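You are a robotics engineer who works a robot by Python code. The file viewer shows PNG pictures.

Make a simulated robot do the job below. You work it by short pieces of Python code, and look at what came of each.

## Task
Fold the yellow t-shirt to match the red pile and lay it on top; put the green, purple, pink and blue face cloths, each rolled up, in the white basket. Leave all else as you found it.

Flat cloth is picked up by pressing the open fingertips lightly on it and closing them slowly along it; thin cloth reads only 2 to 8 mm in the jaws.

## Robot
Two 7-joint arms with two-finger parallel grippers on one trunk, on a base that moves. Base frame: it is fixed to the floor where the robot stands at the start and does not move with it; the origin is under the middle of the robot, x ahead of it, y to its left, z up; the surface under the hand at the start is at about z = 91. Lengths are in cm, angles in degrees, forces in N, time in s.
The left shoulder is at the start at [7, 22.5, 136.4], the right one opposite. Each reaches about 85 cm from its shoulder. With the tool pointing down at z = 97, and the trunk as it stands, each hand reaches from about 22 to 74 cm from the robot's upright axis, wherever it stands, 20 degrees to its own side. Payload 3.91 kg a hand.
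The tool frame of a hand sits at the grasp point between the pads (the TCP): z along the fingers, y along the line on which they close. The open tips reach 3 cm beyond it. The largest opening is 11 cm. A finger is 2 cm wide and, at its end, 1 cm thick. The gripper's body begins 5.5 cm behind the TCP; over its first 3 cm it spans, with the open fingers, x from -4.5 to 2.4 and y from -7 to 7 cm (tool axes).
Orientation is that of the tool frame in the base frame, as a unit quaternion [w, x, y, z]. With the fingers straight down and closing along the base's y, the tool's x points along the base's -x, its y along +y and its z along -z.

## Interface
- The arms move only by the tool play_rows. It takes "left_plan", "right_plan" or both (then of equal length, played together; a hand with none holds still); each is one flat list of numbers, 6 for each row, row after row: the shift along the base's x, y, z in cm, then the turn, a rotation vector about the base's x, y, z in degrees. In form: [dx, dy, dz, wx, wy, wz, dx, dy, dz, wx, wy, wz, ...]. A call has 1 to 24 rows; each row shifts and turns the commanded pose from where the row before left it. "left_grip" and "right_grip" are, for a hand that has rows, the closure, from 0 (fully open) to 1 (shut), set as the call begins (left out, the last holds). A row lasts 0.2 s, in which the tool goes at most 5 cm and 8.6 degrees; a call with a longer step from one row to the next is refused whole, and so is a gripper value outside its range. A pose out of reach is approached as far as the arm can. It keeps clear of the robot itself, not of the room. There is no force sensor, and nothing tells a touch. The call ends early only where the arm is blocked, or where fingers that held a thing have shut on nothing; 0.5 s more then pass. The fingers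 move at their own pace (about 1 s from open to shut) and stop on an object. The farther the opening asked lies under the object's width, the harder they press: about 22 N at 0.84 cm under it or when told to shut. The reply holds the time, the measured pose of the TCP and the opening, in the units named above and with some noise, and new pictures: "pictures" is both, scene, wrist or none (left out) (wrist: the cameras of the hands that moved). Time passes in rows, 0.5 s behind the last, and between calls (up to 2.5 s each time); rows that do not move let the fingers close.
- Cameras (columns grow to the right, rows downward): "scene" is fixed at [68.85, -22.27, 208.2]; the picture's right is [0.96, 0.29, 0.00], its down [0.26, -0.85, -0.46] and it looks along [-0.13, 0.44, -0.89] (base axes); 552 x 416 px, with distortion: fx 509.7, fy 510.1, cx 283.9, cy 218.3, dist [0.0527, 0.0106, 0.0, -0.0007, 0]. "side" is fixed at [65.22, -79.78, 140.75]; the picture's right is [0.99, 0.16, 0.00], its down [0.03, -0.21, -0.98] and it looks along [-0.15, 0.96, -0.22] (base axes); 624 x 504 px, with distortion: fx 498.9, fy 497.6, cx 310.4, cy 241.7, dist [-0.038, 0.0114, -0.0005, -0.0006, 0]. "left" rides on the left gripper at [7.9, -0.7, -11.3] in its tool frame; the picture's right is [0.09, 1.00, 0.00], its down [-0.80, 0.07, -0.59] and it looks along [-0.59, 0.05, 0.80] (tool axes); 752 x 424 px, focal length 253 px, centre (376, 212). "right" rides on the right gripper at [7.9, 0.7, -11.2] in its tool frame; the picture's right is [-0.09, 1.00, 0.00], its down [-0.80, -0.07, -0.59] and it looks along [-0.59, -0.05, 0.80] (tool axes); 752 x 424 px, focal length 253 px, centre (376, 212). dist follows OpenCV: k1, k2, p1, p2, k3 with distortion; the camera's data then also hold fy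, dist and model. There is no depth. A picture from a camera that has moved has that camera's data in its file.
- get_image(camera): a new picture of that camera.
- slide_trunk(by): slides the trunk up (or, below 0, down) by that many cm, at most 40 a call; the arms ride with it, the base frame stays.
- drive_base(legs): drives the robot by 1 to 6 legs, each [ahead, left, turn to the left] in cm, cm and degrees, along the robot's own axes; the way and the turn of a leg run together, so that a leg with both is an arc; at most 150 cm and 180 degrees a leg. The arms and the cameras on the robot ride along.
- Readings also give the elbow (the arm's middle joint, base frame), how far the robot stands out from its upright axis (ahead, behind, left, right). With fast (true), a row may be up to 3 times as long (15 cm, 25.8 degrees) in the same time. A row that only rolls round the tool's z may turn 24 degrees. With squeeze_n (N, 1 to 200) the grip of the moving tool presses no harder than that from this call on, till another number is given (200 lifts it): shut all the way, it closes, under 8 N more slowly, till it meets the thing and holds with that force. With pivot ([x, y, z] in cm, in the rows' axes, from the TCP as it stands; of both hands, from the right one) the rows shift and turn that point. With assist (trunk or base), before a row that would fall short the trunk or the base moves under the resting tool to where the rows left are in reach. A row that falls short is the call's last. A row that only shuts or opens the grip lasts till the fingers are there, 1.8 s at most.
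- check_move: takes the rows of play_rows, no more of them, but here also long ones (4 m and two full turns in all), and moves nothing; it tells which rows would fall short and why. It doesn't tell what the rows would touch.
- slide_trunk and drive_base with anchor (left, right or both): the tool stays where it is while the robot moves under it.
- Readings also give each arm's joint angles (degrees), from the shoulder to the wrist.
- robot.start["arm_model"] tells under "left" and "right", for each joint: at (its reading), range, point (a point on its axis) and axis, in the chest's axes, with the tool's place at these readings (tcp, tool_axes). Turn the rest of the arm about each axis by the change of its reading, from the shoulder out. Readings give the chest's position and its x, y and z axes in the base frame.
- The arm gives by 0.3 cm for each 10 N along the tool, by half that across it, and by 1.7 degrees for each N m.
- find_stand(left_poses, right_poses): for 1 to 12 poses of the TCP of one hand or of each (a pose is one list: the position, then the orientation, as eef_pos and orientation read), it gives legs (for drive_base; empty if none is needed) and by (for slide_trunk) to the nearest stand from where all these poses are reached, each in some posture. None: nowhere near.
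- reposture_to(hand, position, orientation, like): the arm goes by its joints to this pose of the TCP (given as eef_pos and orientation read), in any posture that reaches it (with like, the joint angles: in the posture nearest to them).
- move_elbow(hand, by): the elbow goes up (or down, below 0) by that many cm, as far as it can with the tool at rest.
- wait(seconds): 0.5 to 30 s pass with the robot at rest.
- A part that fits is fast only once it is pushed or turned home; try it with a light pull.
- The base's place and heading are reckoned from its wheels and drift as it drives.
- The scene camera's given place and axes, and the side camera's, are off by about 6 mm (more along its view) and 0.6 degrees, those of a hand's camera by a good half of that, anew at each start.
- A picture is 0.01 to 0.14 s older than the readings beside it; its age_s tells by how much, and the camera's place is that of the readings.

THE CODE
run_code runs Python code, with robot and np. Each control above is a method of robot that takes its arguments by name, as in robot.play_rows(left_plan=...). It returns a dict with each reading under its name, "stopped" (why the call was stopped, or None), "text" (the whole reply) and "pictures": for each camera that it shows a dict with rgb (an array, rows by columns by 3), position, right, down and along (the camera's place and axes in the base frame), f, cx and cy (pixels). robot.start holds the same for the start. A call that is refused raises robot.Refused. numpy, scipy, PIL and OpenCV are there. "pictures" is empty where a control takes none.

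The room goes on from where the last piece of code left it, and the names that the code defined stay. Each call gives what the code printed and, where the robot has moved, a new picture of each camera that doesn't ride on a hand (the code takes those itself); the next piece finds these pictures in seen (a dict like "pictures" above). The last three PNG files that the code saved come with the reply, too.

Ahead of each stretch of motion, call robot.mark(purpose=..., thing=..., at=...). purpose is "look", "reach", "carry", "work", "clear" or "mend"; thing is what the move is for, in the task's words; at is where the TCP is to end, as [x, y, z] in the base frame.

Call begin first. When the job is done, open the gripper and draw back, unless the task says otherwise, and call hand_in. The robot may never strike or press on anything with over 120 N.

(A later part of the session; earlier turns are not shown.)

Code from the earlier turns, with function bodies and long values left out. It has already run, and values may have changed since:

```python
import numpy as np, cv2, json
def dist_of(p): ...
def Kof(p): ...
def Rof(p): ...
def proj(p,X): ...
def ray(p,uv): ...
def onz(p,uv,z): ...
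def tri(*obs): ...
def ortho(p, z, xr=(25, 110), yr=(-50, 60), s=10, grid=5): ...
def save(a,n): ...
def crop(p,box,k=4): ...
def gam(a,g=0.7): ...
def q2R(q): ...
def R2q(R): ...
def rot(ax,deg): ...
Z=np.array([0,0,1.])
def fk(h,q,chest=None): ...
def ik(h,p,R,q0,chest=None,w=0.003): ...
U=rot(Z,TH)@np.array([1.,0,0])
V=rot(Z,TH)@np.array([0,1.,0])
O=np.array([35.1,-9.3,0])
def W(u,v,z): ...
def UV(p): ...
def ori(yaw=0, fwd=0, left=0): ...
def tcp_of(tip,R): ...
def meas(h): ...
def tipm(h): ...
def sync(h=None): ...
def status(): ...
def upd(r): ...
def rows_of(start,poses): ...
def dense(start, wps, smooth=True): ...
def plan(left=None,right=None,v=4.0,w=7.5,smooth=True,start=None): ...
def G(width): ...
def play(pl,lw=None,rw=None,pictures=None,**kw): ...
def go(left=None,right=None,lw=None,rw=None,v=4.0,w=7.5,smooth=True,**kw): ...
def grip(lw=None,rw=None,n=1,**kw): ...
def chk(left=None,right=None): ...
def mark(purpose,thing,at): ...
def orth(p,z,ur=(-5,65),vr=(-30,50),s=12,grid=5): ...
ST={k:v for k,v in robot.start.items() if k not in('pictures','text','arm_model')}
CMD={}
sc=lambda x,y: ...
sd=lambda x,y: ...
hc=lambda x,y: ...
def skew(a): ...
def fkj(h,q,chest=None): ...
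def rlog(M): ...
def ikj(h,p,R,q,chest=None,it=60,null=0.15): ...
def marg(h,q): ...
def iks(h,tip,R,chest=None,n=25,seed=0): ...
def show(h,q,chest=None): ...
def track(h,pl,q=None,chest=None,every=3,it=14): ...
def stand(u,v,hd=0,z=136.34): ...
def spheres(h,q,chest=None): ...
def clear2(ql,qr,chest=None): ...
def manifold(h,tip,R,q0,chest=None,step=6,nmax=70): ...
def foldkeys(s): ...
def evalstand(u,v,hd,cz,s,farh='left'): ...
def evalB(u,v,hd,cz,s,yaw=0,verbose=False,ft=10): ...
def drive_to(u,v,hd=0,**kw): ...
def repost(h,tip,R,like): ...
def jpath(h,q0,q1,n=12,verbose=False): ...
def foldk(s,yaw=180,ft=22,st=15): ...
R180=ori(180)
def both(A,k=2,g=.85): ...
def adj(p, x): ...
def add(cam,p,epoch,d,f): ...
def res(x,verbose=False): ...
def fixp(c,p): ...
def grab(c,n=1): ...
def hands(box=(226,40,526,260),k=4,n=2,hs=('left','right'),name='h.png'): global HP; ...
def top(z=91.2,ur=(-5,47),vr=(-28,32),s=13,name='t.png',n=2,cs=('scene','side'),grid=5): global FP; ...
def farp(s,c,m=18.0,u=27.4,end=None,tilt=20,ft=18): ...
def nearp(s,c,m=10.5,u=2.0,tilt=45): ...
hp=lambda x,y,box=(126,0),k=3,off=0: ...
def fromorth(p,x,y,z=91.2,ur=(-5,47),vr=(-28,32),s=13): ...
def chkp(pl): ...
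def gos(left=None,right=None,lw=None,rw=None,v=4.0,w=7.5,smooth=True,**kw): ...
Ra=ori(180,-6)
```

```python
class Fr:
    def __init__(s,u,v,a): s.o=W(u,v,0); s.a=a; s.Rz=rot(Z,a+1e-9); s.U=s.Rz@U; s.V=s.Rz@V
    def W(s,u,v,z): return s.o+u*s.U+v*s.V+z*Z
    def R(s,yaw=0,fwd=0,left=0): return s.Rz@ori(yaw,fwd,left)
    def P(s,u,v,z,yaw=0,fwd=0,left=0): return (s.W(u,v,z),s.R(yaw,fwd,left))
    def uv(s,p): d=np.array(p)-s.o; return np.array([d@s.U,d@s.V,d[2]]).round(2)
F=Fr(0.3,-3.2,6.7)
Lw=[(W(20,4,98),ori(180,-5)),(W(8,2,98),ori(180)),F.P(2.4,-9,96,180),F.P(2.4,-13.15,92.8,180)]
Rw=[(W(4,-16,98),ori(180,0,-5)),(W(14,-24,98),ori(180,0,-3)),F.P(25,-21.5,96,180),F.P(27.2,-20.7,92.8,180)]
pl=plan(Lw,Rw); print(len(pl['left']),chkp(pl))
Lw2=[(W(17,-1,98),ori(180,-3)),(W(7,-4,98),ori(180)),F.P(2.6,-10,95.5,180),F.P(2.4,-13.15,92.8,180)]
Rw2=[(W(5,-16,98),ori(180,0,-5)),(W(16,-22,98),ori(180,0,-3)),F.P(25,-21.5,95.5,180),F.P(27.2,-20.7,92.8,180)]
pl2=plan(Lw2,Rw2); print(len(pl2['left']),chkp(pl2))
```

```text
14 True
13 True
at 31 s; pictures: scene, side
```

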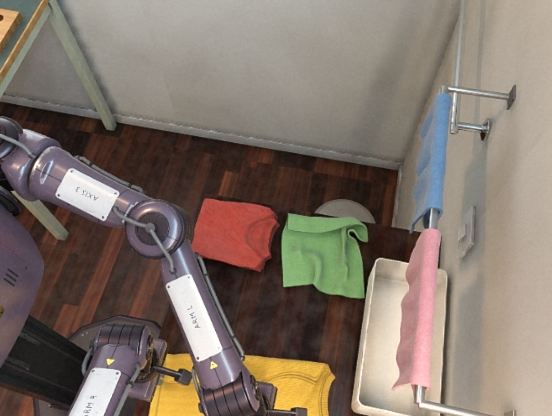

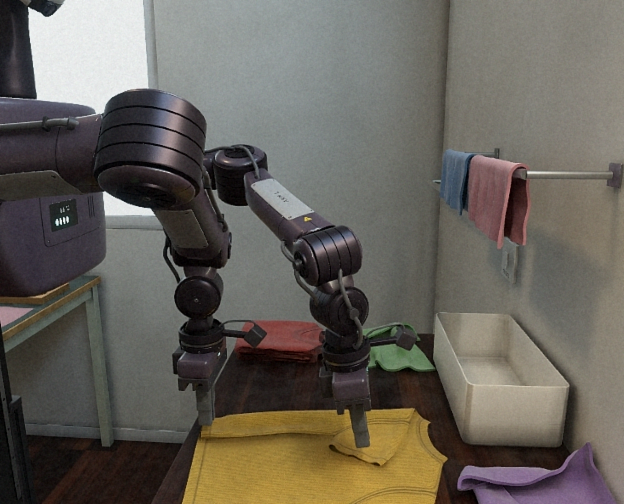

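```python
mark('reach','yellow t-shirt',F.W(27.2,-20.7,94.1))
play(pl2,3.0,3.0); status()
def foot(im,h,z,ur,vr,s,w=None):
    p,R=meas(h); w=ST[h+'_gripper_width'] if w is None else w
    for sg in(1,-1):
        q=np.array([UV(p+R@np.array([x,sg*y,3])) for x,y in[(-1,w/2),(1,w/2),(1,w/2+1),(-1,w/2+1)]])
        cv2.polylines(im,[np.stack([(vr[1]-q[:,1])*s,(ur[1]-q[:,0])*s],1).round().astype(np.int32)],True,(255,0,0),1)
    return im
def near(z=91.25,r=9,s=40,hs=('left','right'),name='n.png'):
    global HP
    HP={h:grab(h,2) for h in hs}; ims=[]
    for h in hs:
        c=UV(tipm(h)).round(); ur=(c[0]-r,c[0]+r); vr=(c[1]-r,c[1]+r)
        ims.append(foot(orth(HP[h],z,ur,vr,s,1),h,z,ur,vr,s))
    save(np.hstack(ims),name)
near()
```

```text
left tip uvz [  4.23 -16.01  92.8 ] w 3.04 err [ 0.   -0.03  0.  ] 0.2 q [84.9, -19.9, -113.2, 73.1, -68.0, 1.0, 10.7] elb [37.2, 1.6, 133.1]
right tip uvz [ 29.83 -20.57  92.69] w 2.99 err [ 0.1   0.03 -0.11] 0.1 q [89.9, 17.7, -126.2, 54.3, -59.0, 19.7, -54.1] elb [42.3, -38.8, 135.1]
t 34.5 chest [4.48, -11.97, 136.36] base [3.88, -11.72, 4.8]
at 35 s; pictures: scene, side, n.png
```

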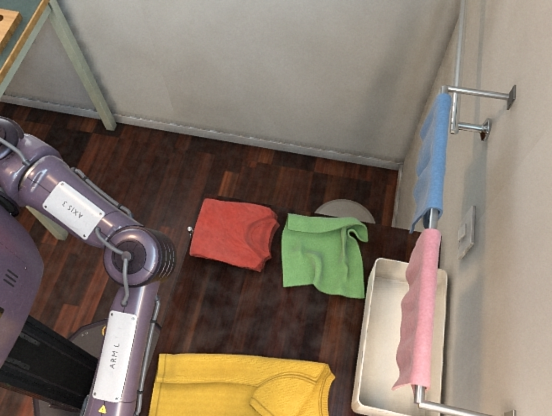

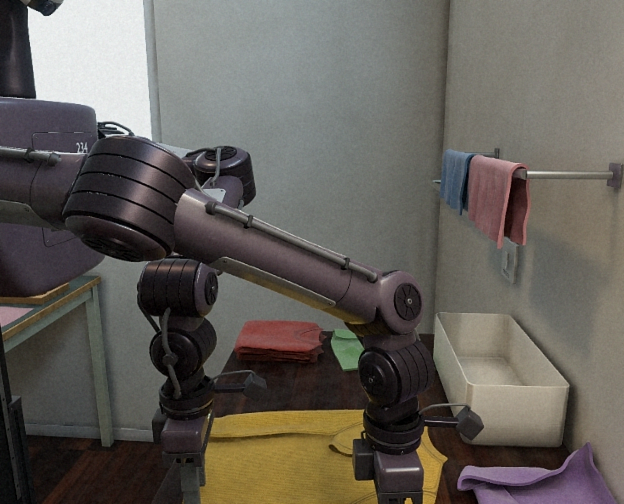

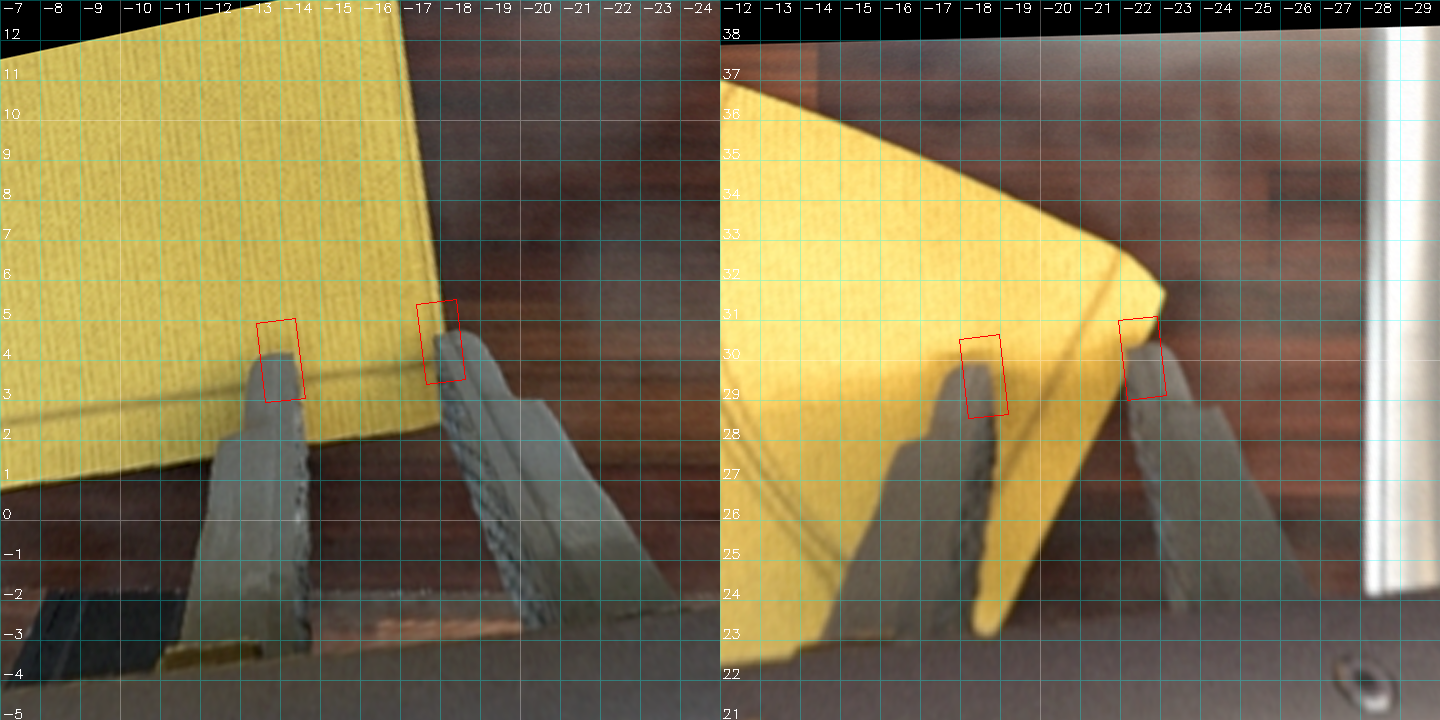

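```python
go(left=[F.P(2.4,-13.1,91.05,180)],right=[F.P(27.2,-20.6,91.05,180)],v=.9)
mark('work','yellow t-shirt',F.W(27.2,-20.6,94.1))
grip(0,0,squeeze_n=7); status(); _=hands()
def arc(F,s,c,u,v0,v1,h,zend,tilt,ft,yaw=180):
    pts=[(.14,.55,.15),(.5,1,.45),(.83,.8,.8),(1,None,1)]
    return [F.P(u,v0+(v1-v0)*a,91.2+(zend if b is None else max(h*b,zend*min(1,k*2.2))),yaw,-ft*k,-tilt*k*s) for a,b,k in pts]
for tl,ft in [(20,15),(25,15),(15,20)]:
    Rw=arc(F,-1,0,27.2,-20.6,-1.3+1.0,7.2,2.6,tl,ft); Lw=arc(F,-1,0,2.4,-13.1,-1.3-6.25,2.6,2.1,45,0)
    print(tl,ft,chkp(plan(Lw,Rw,2,5)))
```

```text
left tip uvz [  4.19 -16.02  91.29] w 0.5 err [-0.02 -0.09  0.24] 0.3 q [82.8, -20.7, -114.9, 70.6, -66.7, 0.6, 9.6] elb [36.9, 1.2, 132.2]
right tip uvz [ 29.89 -20.49  91.24] w 0.45 err [0.16 0.01 0.19] 0.4 q [86.4, 16.9, -123.4, 50.5, -59.8, 17.8, -56.7] elb [42.2, -38.3, 133.5]
t 37.7 chest [4.28, -11.9, 136.4] base [3.88, -11.72, 4.8]
20 15 True
25 15 True
15 20 True
at 38 s; pictures: scene, side, h.png
```

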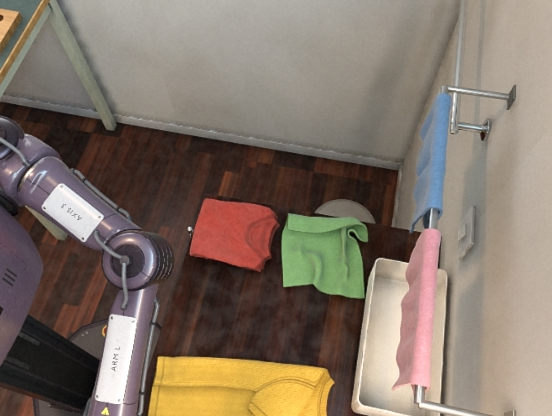

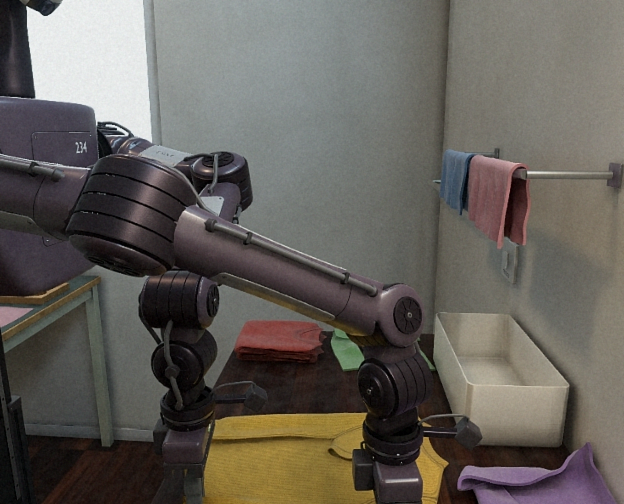

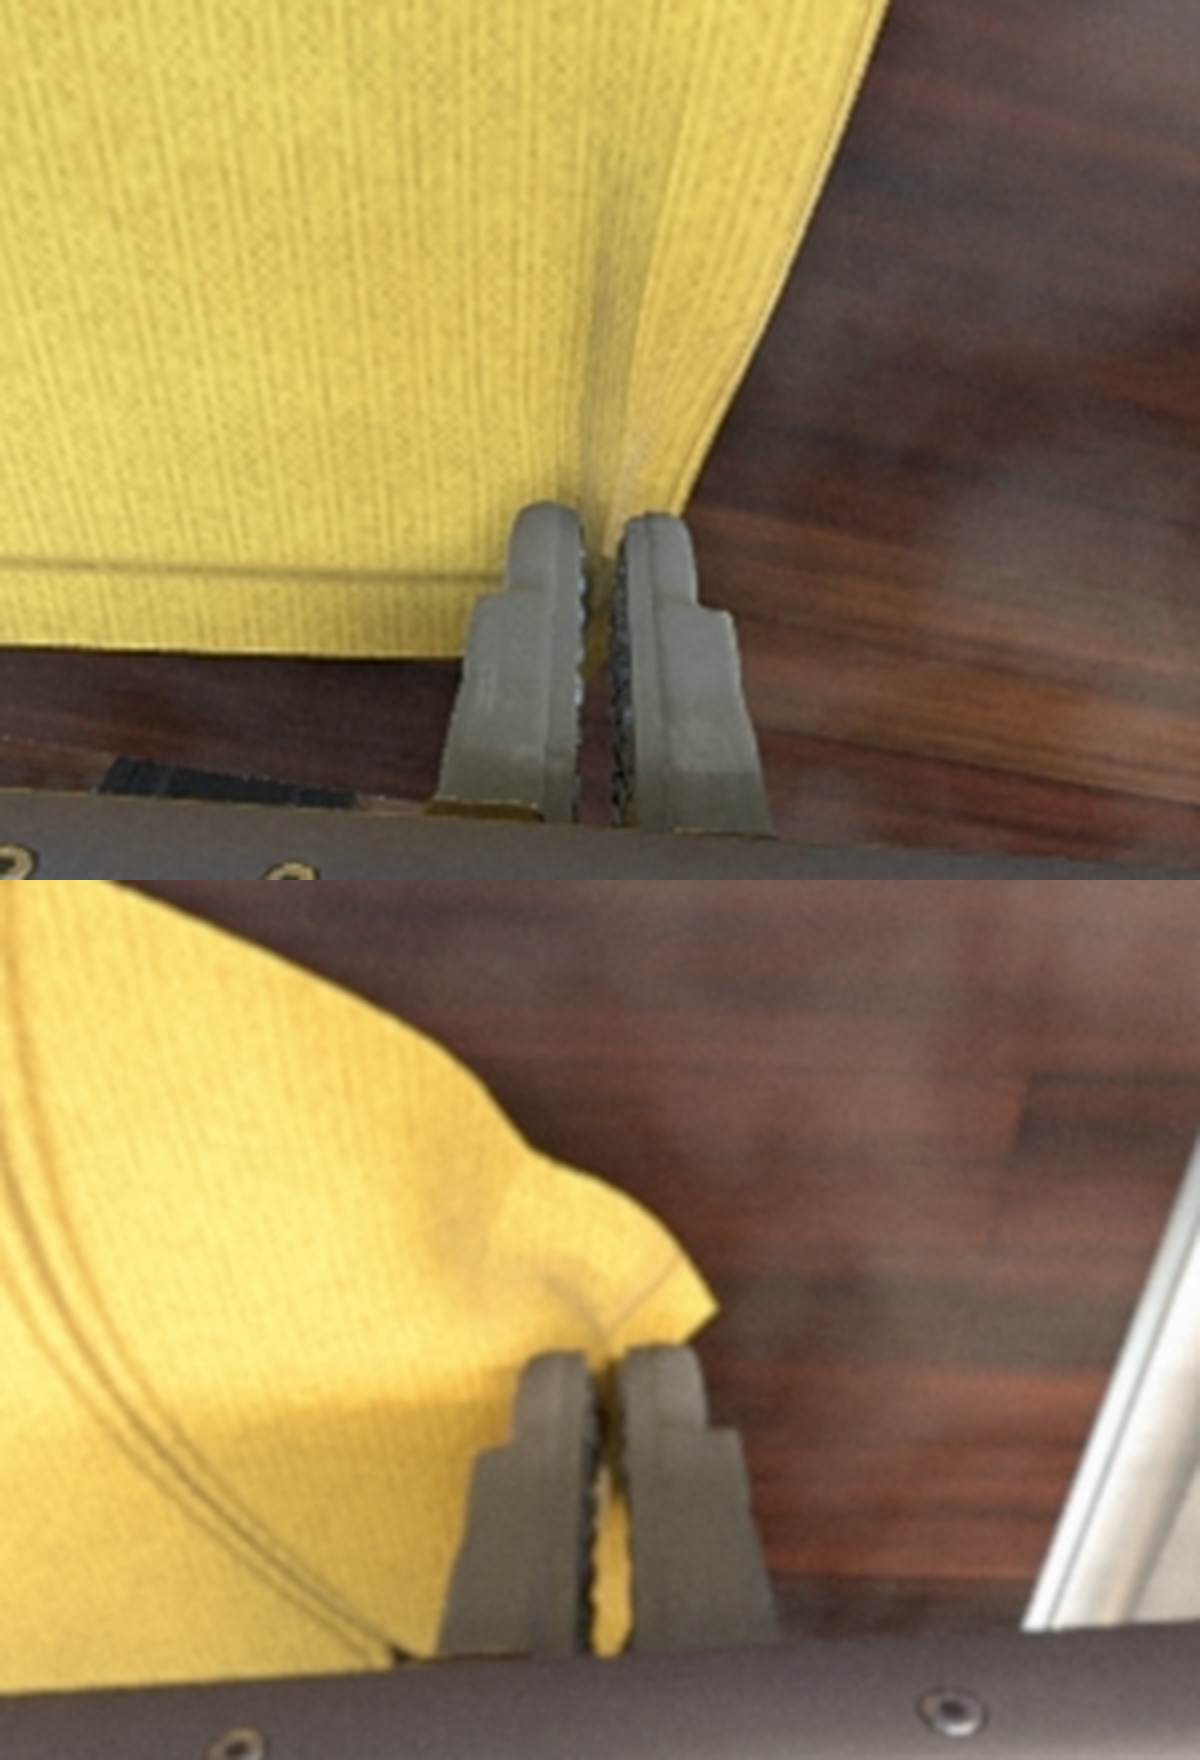

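```python
Rw=arc(F,-1,0,27.2,-20.6,-0.3,7.2,2.6,25,15); Lw=arc(F,-1,0,2.4,-13.1,-7.55,2.6,2.1,45,0)
mark('work','yellow t-shirt',tcp_of(*Rw[-1]))
gos(Lw,Rw,v=2,w=5); status(); _=hands(box=(126,0,626,260),k=3)
def orthF(p,F,z,ur,vr,s,grid=1):
    global O,U,V
    k=(O,U,V); O,U,V=F.o,F.U,F.V
    try: return orth(p,z,ur,vr,s,grid)
    finally: O,U,V=k
FP={c:grab(c,2) for c in('scene','side')}
save(np.hstack([orthF(p,F,91.6,(-3,42),(-14,12),15,5) for p in(FP['scene'],FP['side'],HP['left'],HP['right'])]),'t.png')
```

```text
left tip uvz [  3.59 -10.47  93.3 ] w 0.47 err [ 0.03 -0.04 -0.  ] 0.2 q [75.6, 27.8, -121.1, 109.7, -11.0, -13.5, -21.3] elb [34.0, 25.8, 128.5]
right tip uvz [27.41 -0.37 93.78] w 0.45 err [ 0.07 -0.04 -0.02] 0.1 q [45.9, -7.7, -45.3, 52.2, -54.0, -93.1, -96.9] elb [34.3, -26.4, 116.8]
t 45.1 chest [4.38, -11.68, 136.31] base [3.88, -11.72, 4.8]
at 45 s; pictures: scene, side, h.png, t.png
```

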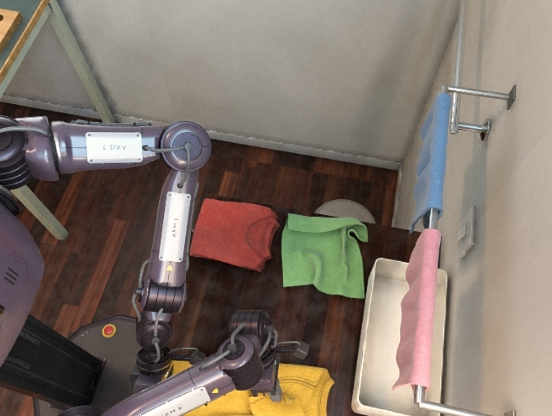

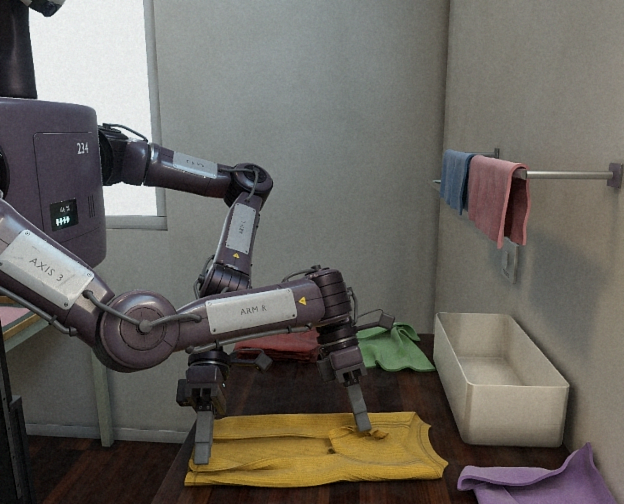

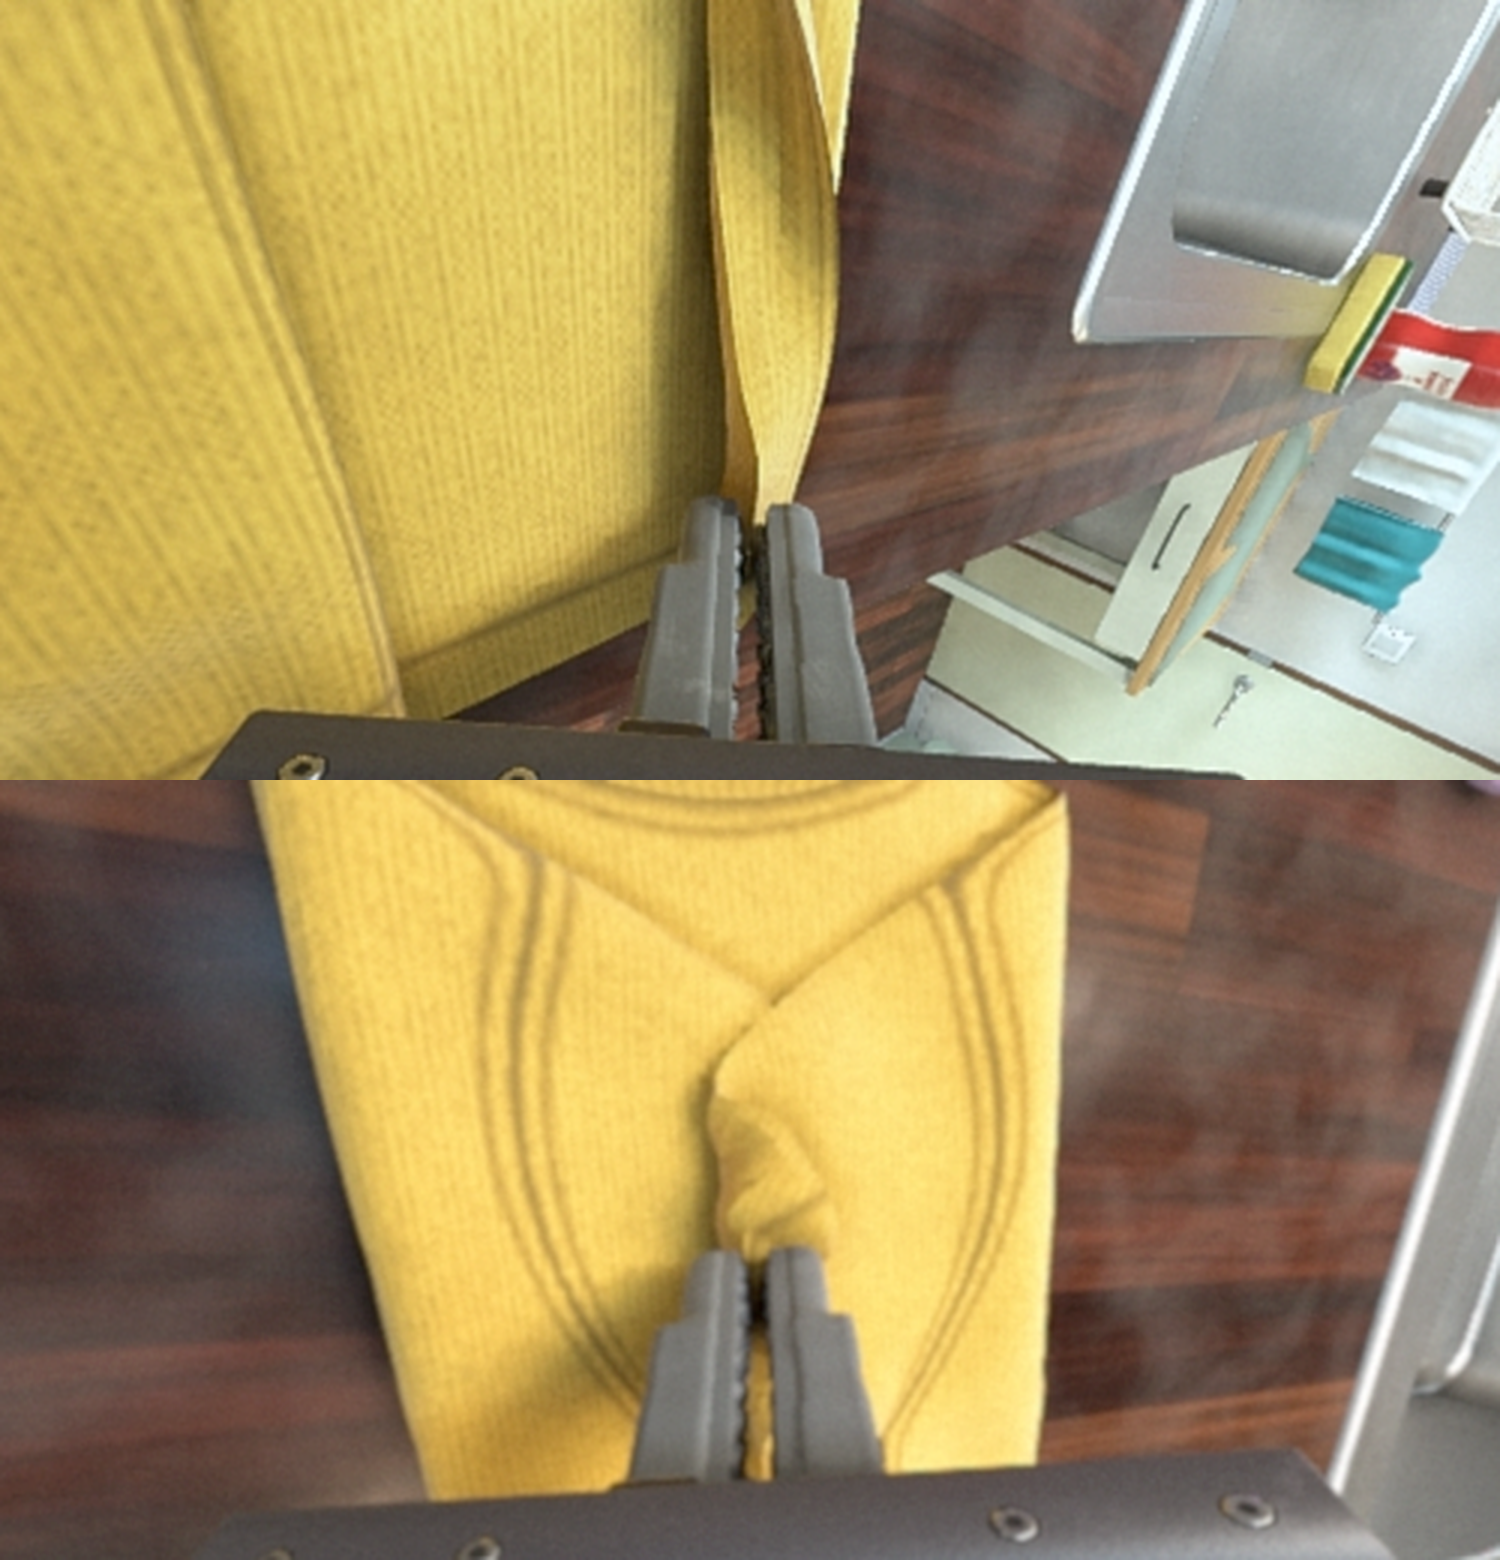

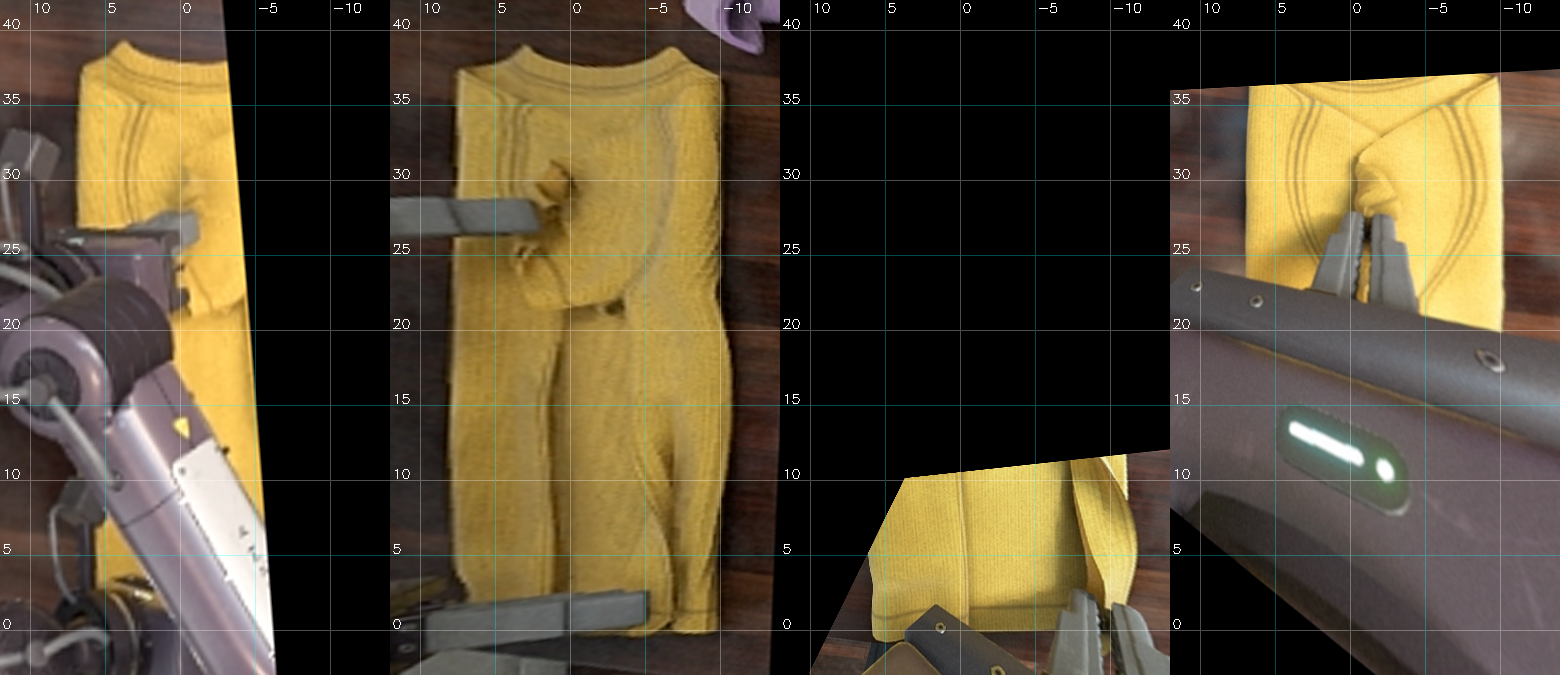

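```python
mark('clear','yellow t-shirt',F.W(27,6,99))
grip(2.6,2.6); status(); _=hands(box=(126,0,626,260),k=3)
FP={c:grab(c,2) for c in('scene','side')}; save(gam(crop(FP['side'],(170,385,460,504),5),.8),'a.png')
```

```text
left tip uvz [  3.5  -10.45  93.35] w 2.56 err [-0.06 -0.03  0.05] 0.2 q [75.6, 27.9, -121.1, 109.9, -11.0, -13.6, -21.3] elb [34.0, 25.9, 128.5]
right tip uvz [27.35 -0.3  93.76] w 2.56 err [ 0.01  0.03 -0.04] 0.2 q [45.9, -7.8, -45.3, 52.2, -54.0, -93.2, -96.9] elb [34.3, -26.3, 116.8]
t 45.9 chest [4.38, -11.65, 136.31] base [3.88, -11.72, 4.8]
at 46 s; pictures: scene, side, h.png, a.png
```

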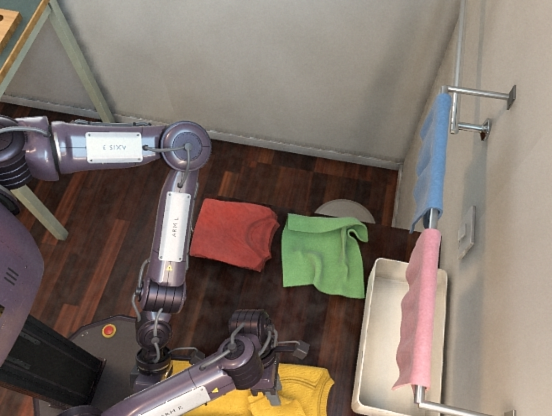

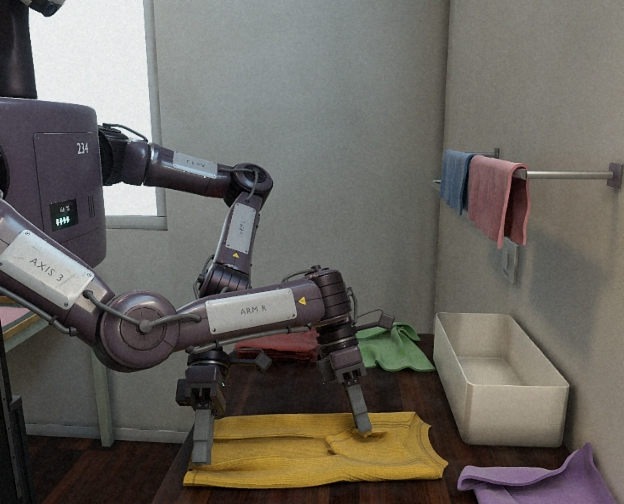

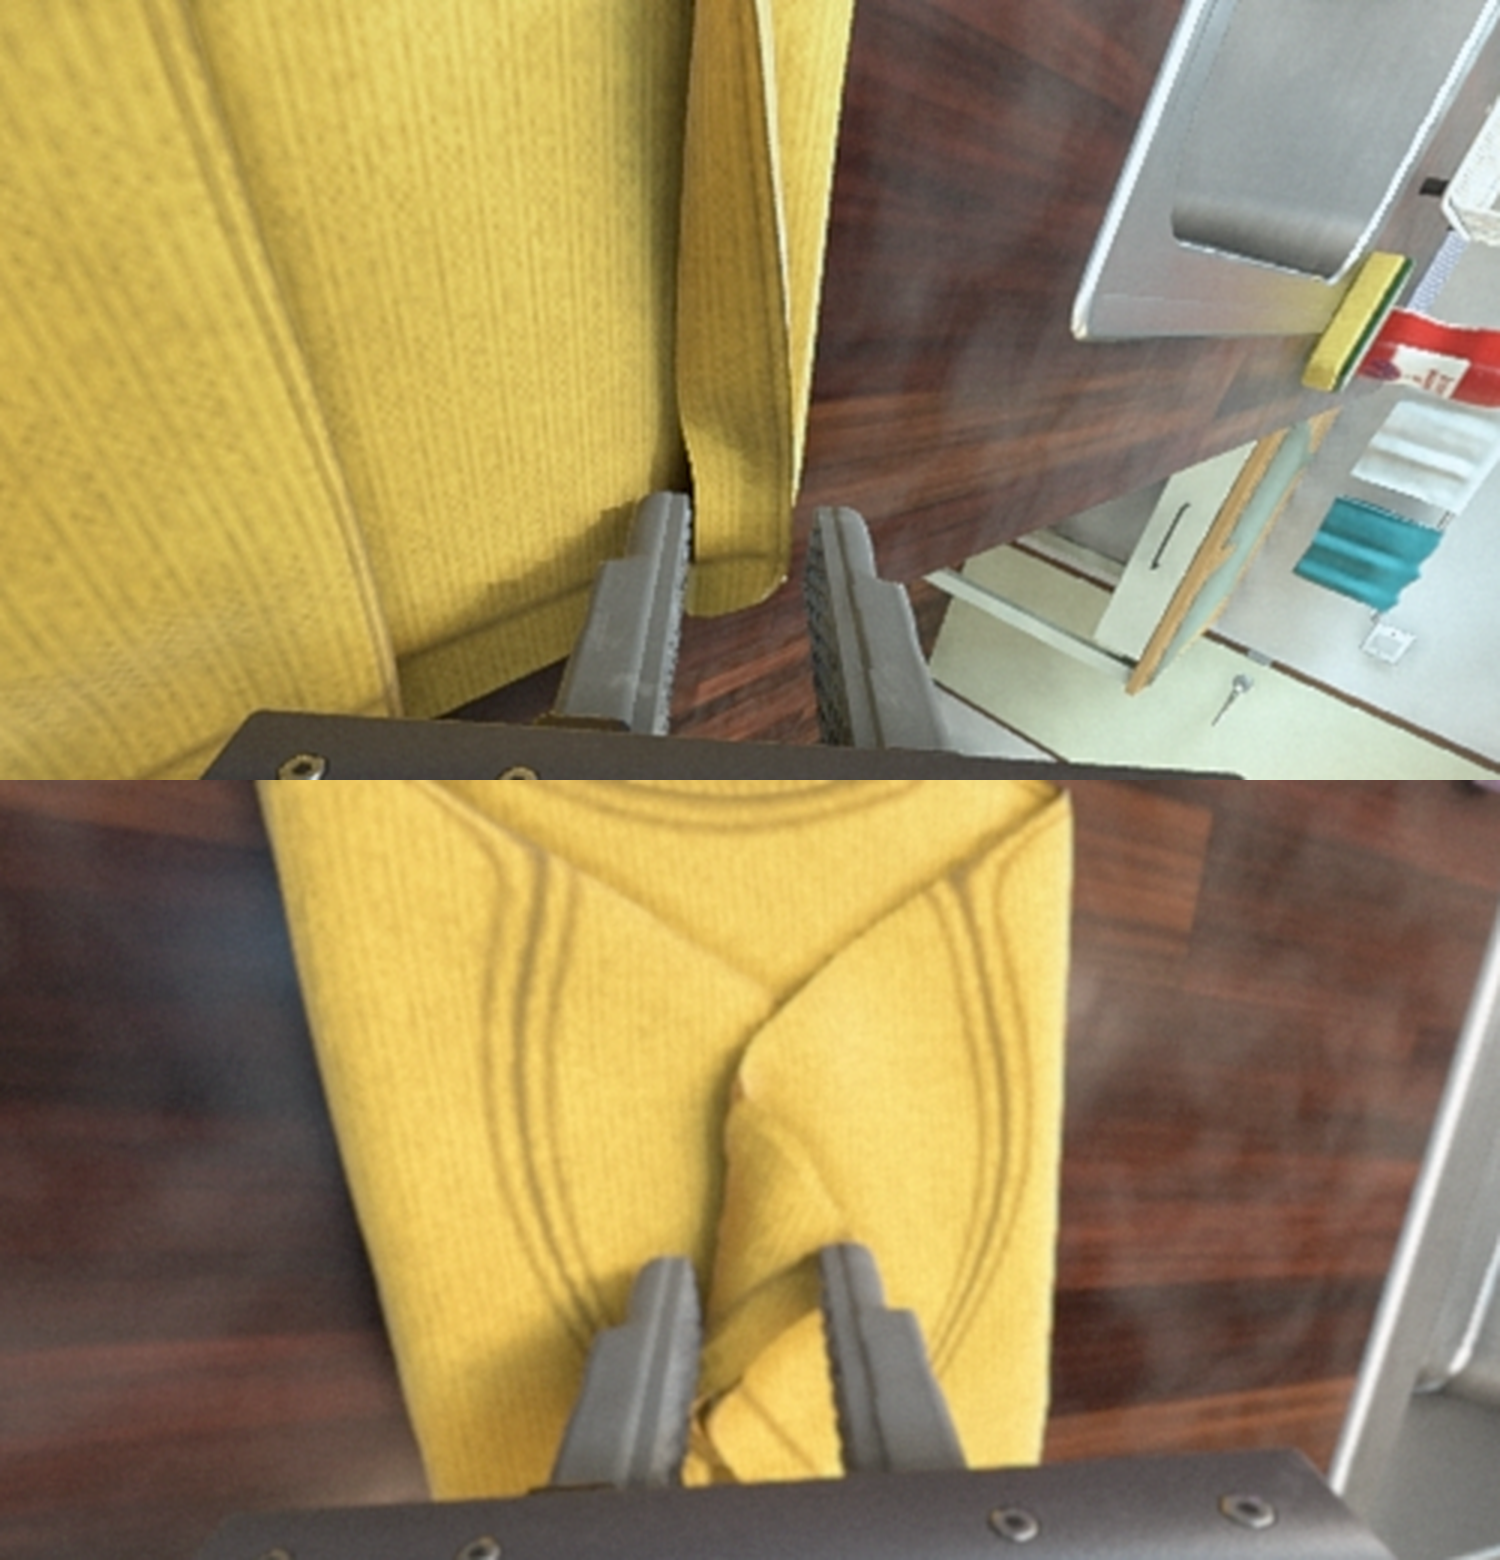

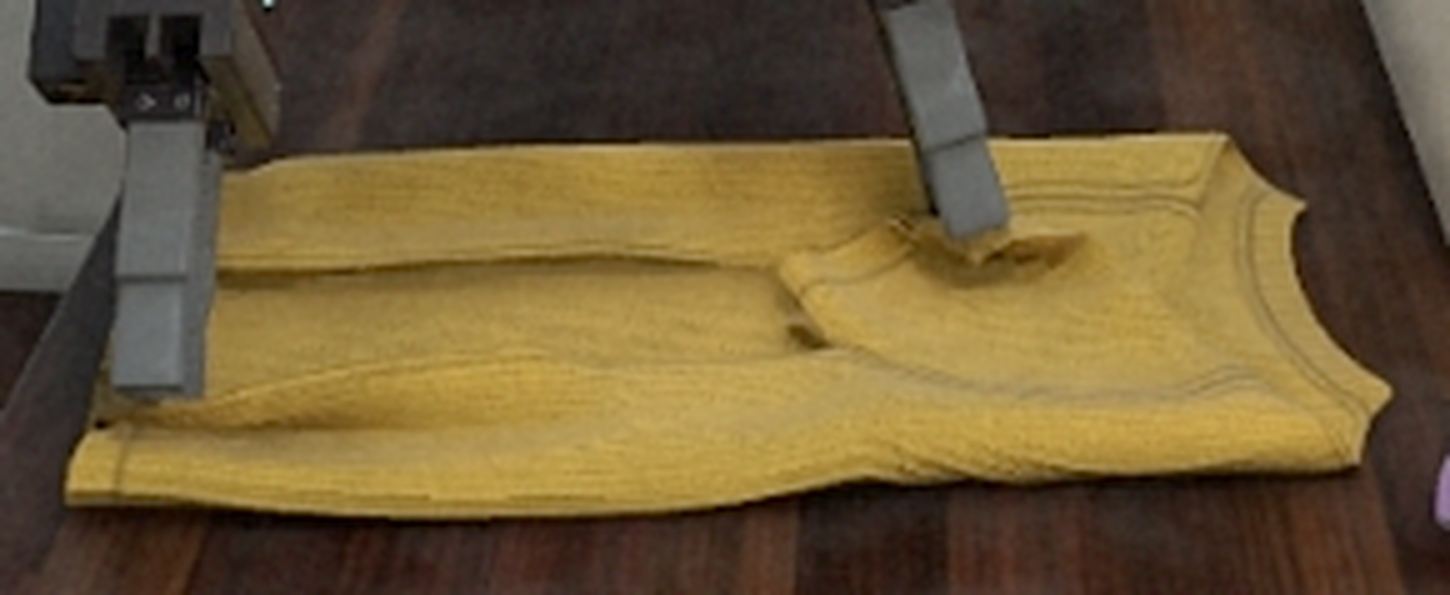

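```python
mark('work','yellow t-shirt',F.W(27.5,6,97))
Lw=[F.P(2.4,-7.3,93.6,180,0,15),F.P(2.4,-6.9,93.15,180,0,-6),F.P(2.4,-4.0,92.75,180,0,-8),F.P(2.4,-0.8,92.55,180,0,-8),F.P(2.6,1.5,96,180,0,-4)]
Rw=[F.P(27.4,-1.2,94.6,180,-10,8),F.P(27.6,-1.3,93.15,180,-7,-6),F.P(27.8,2.5,93.05,180,-7,-8),F.P(28,6.6,92.95,180,-7,-8),F.P(26,6,96.5,180,-8,-6)]
gos(Lw,Rw,4.4,4.8,v=1.6,w=6); status(); _=hands(box=(126,0,626,260),k=3)
FP={c:grab(c,2) for c in('scene','side')}; save(gam(crop(FP['side'],(170,385,460,504),5),.8),'a.png')
save(np.hstack([orthF(p,F,91.6,(-3,42),(-14,12),15,5) for p in(FP['scene'],FP['side'],HP['left'],HP['right'])]),'t.png')
```

```text
left hand would fall short: row 8, 9 (row 8: the arm would meet the other arm; short by 0.2 cm and 6.0 degrees; another posture of the arm reaches the last pose; with assist the robot looks for a place from which the rows are in reach)
Traceback (most recent call last):
  File "code33", line 5, in <module>
    gos(Lw,Rw,4.4,4.8,v=1.6,w=6); status(); _=hands(box=(126,0,626,260),k=3)
    ~~~^^^^^^^^^^^^^^^^^^^^^^^^^
  File "code26", line 10, in gos
    if not chkp(pl): raise RuntimeError('not in reach')
                     ^^^^^^^^^^^^^^^^^^^^^^^^^^^^^^^^^^
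RuntimeError: not in reach
at 46 s; pictures: scene, side
```

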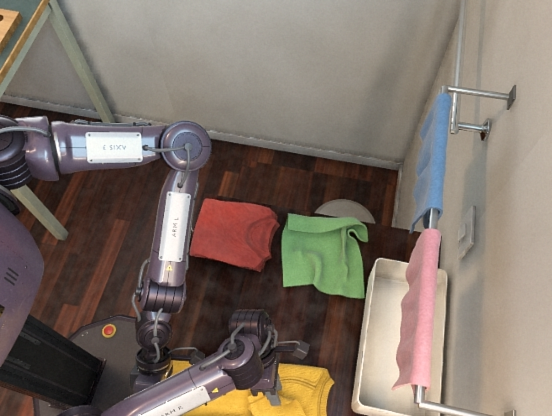

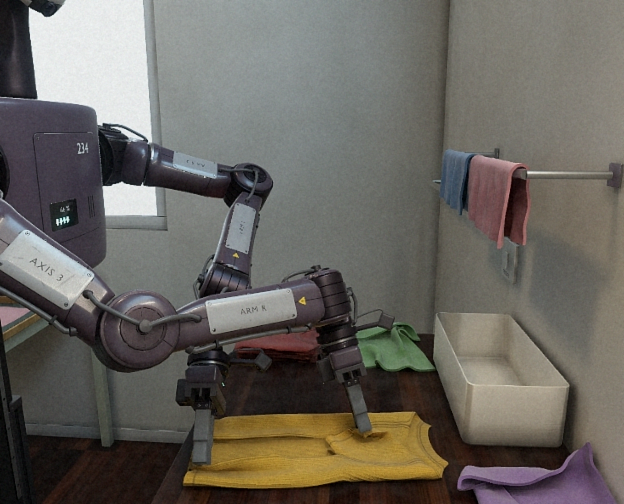

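```python
Lw=[F.P(2.4,-7.3,93.7,180,-6,18),F.P(2.4,-6.9,93.2,180,-13,-2),F.P(2.4,-4.0,92.85,180,-13,-6),F.P(2.4,-0.8,92.7,180,-10,-7),F.P(2.6,1.5,96,180,-4,-2)]
gos(Lw,Rw,4.4,4.8,v=1.6,w=6); status(); _=hands(box=(126,0,626,260),k=3)
FP={c:grab(c,2) for c in('scene','side')}; save(gam(crop(FP['side'],(170,385,460,504),5),.8),'a.png')
save(np.hstack([orthF(p,F,91.6,(-3,42),(-14,12),15,5) for p in(FP['scene'],FP['side'],HP['left'],HP['right'])]),'t.png')
```

```text
left hand would fall short: row 8, 9 (row 8: the arm would meet the other arm; short by 0.2 cm and 3.0 degrees; another posture of the arm reaches the last pose; with assist the robot looks for a place from which the rows are in reach)
Traceback (most recent call last):
  File "code34", line 3, in <module>
    gos(Lw,Rw,4.4,4.8,v=1.6,w=6); status(); _=hands(box=(126,0,626,260),k=3)
    ~~~^^^^^^^^^^^^^^^^^^^^^^^^^
  File "code26", line 10, in gos
    if not chkp(pl): raise RuntimeError('not in reach')
                     ^^^^^^^^^^^^^^^^^^^^^^^^^^^^^^^^^^
RuntimeError: not in reach
at 46 s; pictures: scene, side
```

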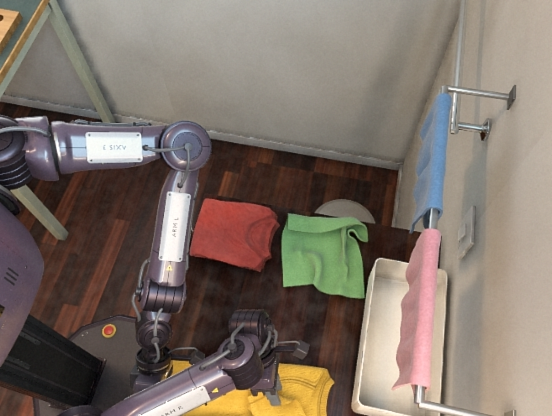

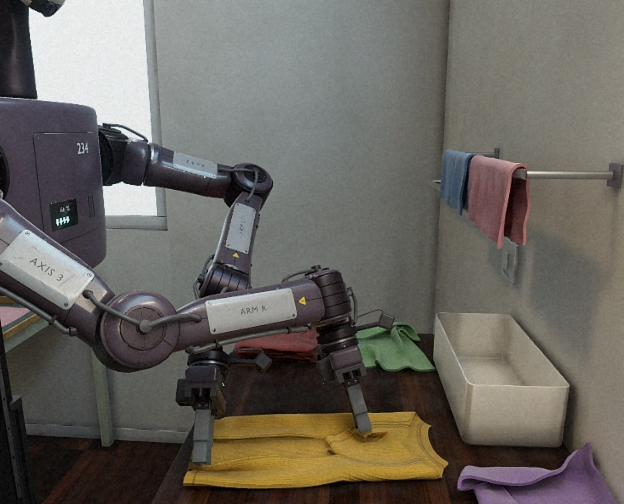

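```python
gos(None,Rw,None,4.8,v=1.8,w=6); _=hands(box=(126,0,626,260),k=3,hs=('right',),name='a.png')
Lw=[F.P(2.4,-7.4,93.4,180,0,35),F.P(2.4,-7.3,93.5,180,0,15),F.P(2.4,-6.9,93.15,180,0,-5),F.P(2.4,-4.0,92.75,180,0,-8),F.P(2.4,-0.8,92.6,180,0,-8),F.P(2.6,1.5,96,180,0,-4)]
Rw2=[F.P(25,0,99,180,-8,-8),F.P(23,-7,100,180,-6,-10),F.P(20,-13,100,175,-5,-10),F.P(16,-17,100,165,-4,-10),F.P(12,-18,100,150,-2,-10),F.P(8,-16,99,135,0,-8)]
print(chkp(plan(Lw,Rw2,3,7)))
```

```text
left hand would fall short: row 7, 8 (row 7: the arm would meet the other arm; short by 0.2 cm and 5.0 degrees; another posture of the arm reaches the last pose; with assist the robot looks for a place from which the rows are in reach)
False
at 50 s; pictures: scene, side, a.png
```

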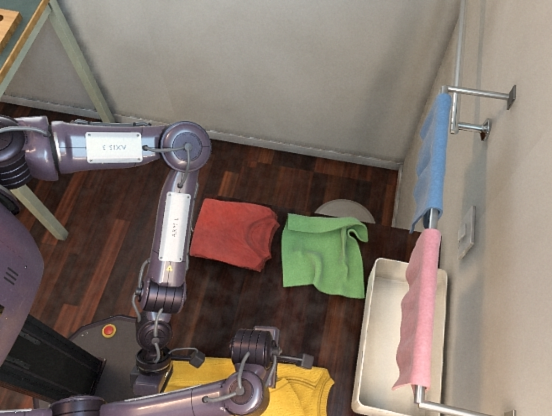

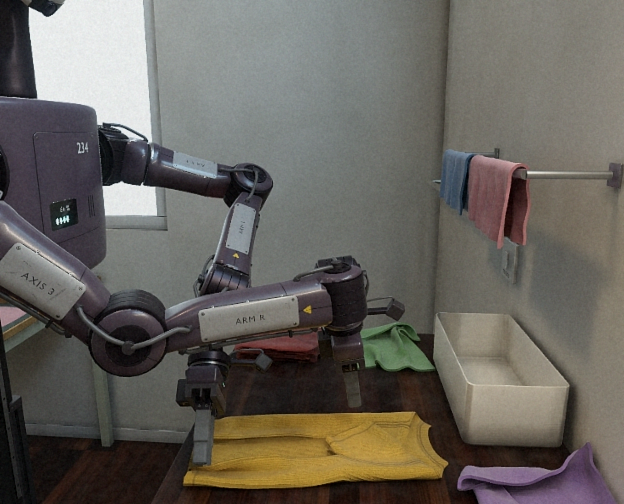

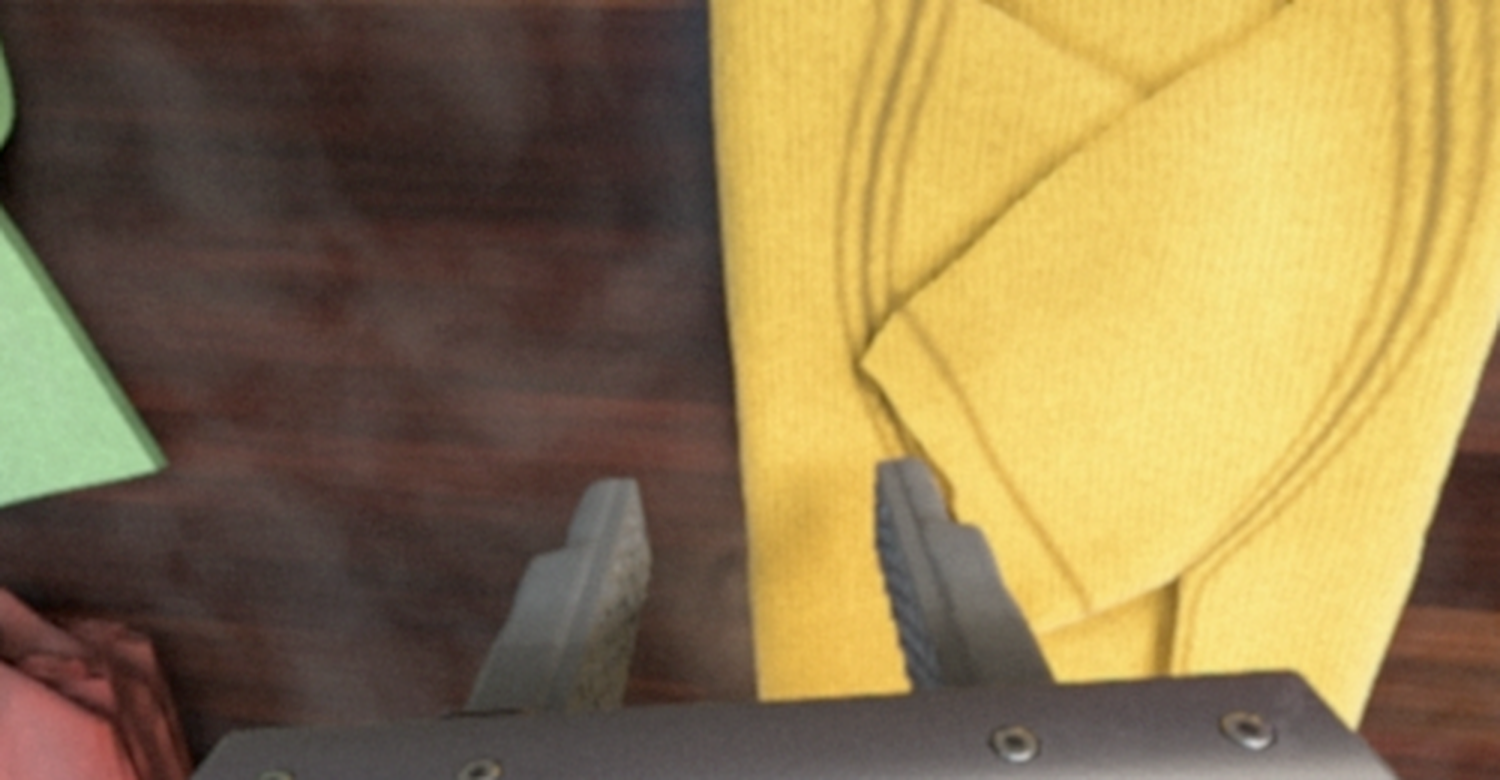

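```python
mark('reach','yellow t-shirt',F.W(2,-8,97))
Rw2=[F.P(24,-6,99,175,-8,-8),F.P(16,-17,99,145,-6,-10),F.P(5,-18,97,105,-5,-15)]
gos(None,Rw2,None,4.0); status()
mark('work','yellow t-shirt',F.W(2.4,-1,95.6))
Lw=[F.P(2.4,-7.3,93.5,180,0,18),F.P(2.4,-6.9,93.15,180,0,-4),F.P(2.4,-4.0,92.75,180,0,-8),F.P(2.4,-0.8,92.6,180,0,-8),F.P(2.4,2.5,95.5,200,0,-2),F.P(2.3,3.6,96,270,0,6)]
gos(Lw,None,4.2,None,v=1.8,w=8); status()
_=hands(box=(126,0,626,260),k=3)
FP={c:grab(c,2) for c in('scene','side')}; save(gam(crop(FP['side'],(170,385,460,504),5),.8),'a.png')
save(np.hstack([orthF(p,F,91.6,(-3,42),(-14,12),15,5) for p in(FP['scene'],FP['side'],HP['left'],HP['right'])]),'t.png')
```

```text
left tip uvz [  3.53 -10.65  93.29] w 2.56 err [-0.01 -0.23 -0.01] 0.1 q [75.4, 27.7, -121.1, 109.4, -10.9, -13.3, -21.4] elb [34.0, 25.8, 128.6]
right tip uvz [  7.41 -20.54  96.94] w 4.16 err [ 0.05 -0.05 -0.06] 0.3 q [71.2, 69.1, -91.7, 119.6, -62.2, -7.3, 24.9] elb [26.8, -59.9, 132.4]
t 55.5 chest [4.3, -11.91, 136.45] base [3.88, -11.72, 4.8]
left tip uvz [ 2.12  0.63 96.05] w 4.16 err [-0.05 -0.03  0.06] 0.3 q [81.1, 20.8, -103.4, 113.6, -72.2, -15.3, 97.2] elb [36.4, 22.4, 131.5]
right tip uvz [  7.38 -20.51  96.96] w 4.16 err [ 0.02 -0.02 -0.04] 0.3 q [71.3, 69.1, -91.7, 119.8, -62.3, -7.3, 25.1] elb [26.8, -59.9, 132.3]
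t 61.3 chest [4.31, -11.91, 136.4] base [3.88, -11.72, 4.8]
at 61 s; pictures: scene, side, h.png, a.png, t.png
```

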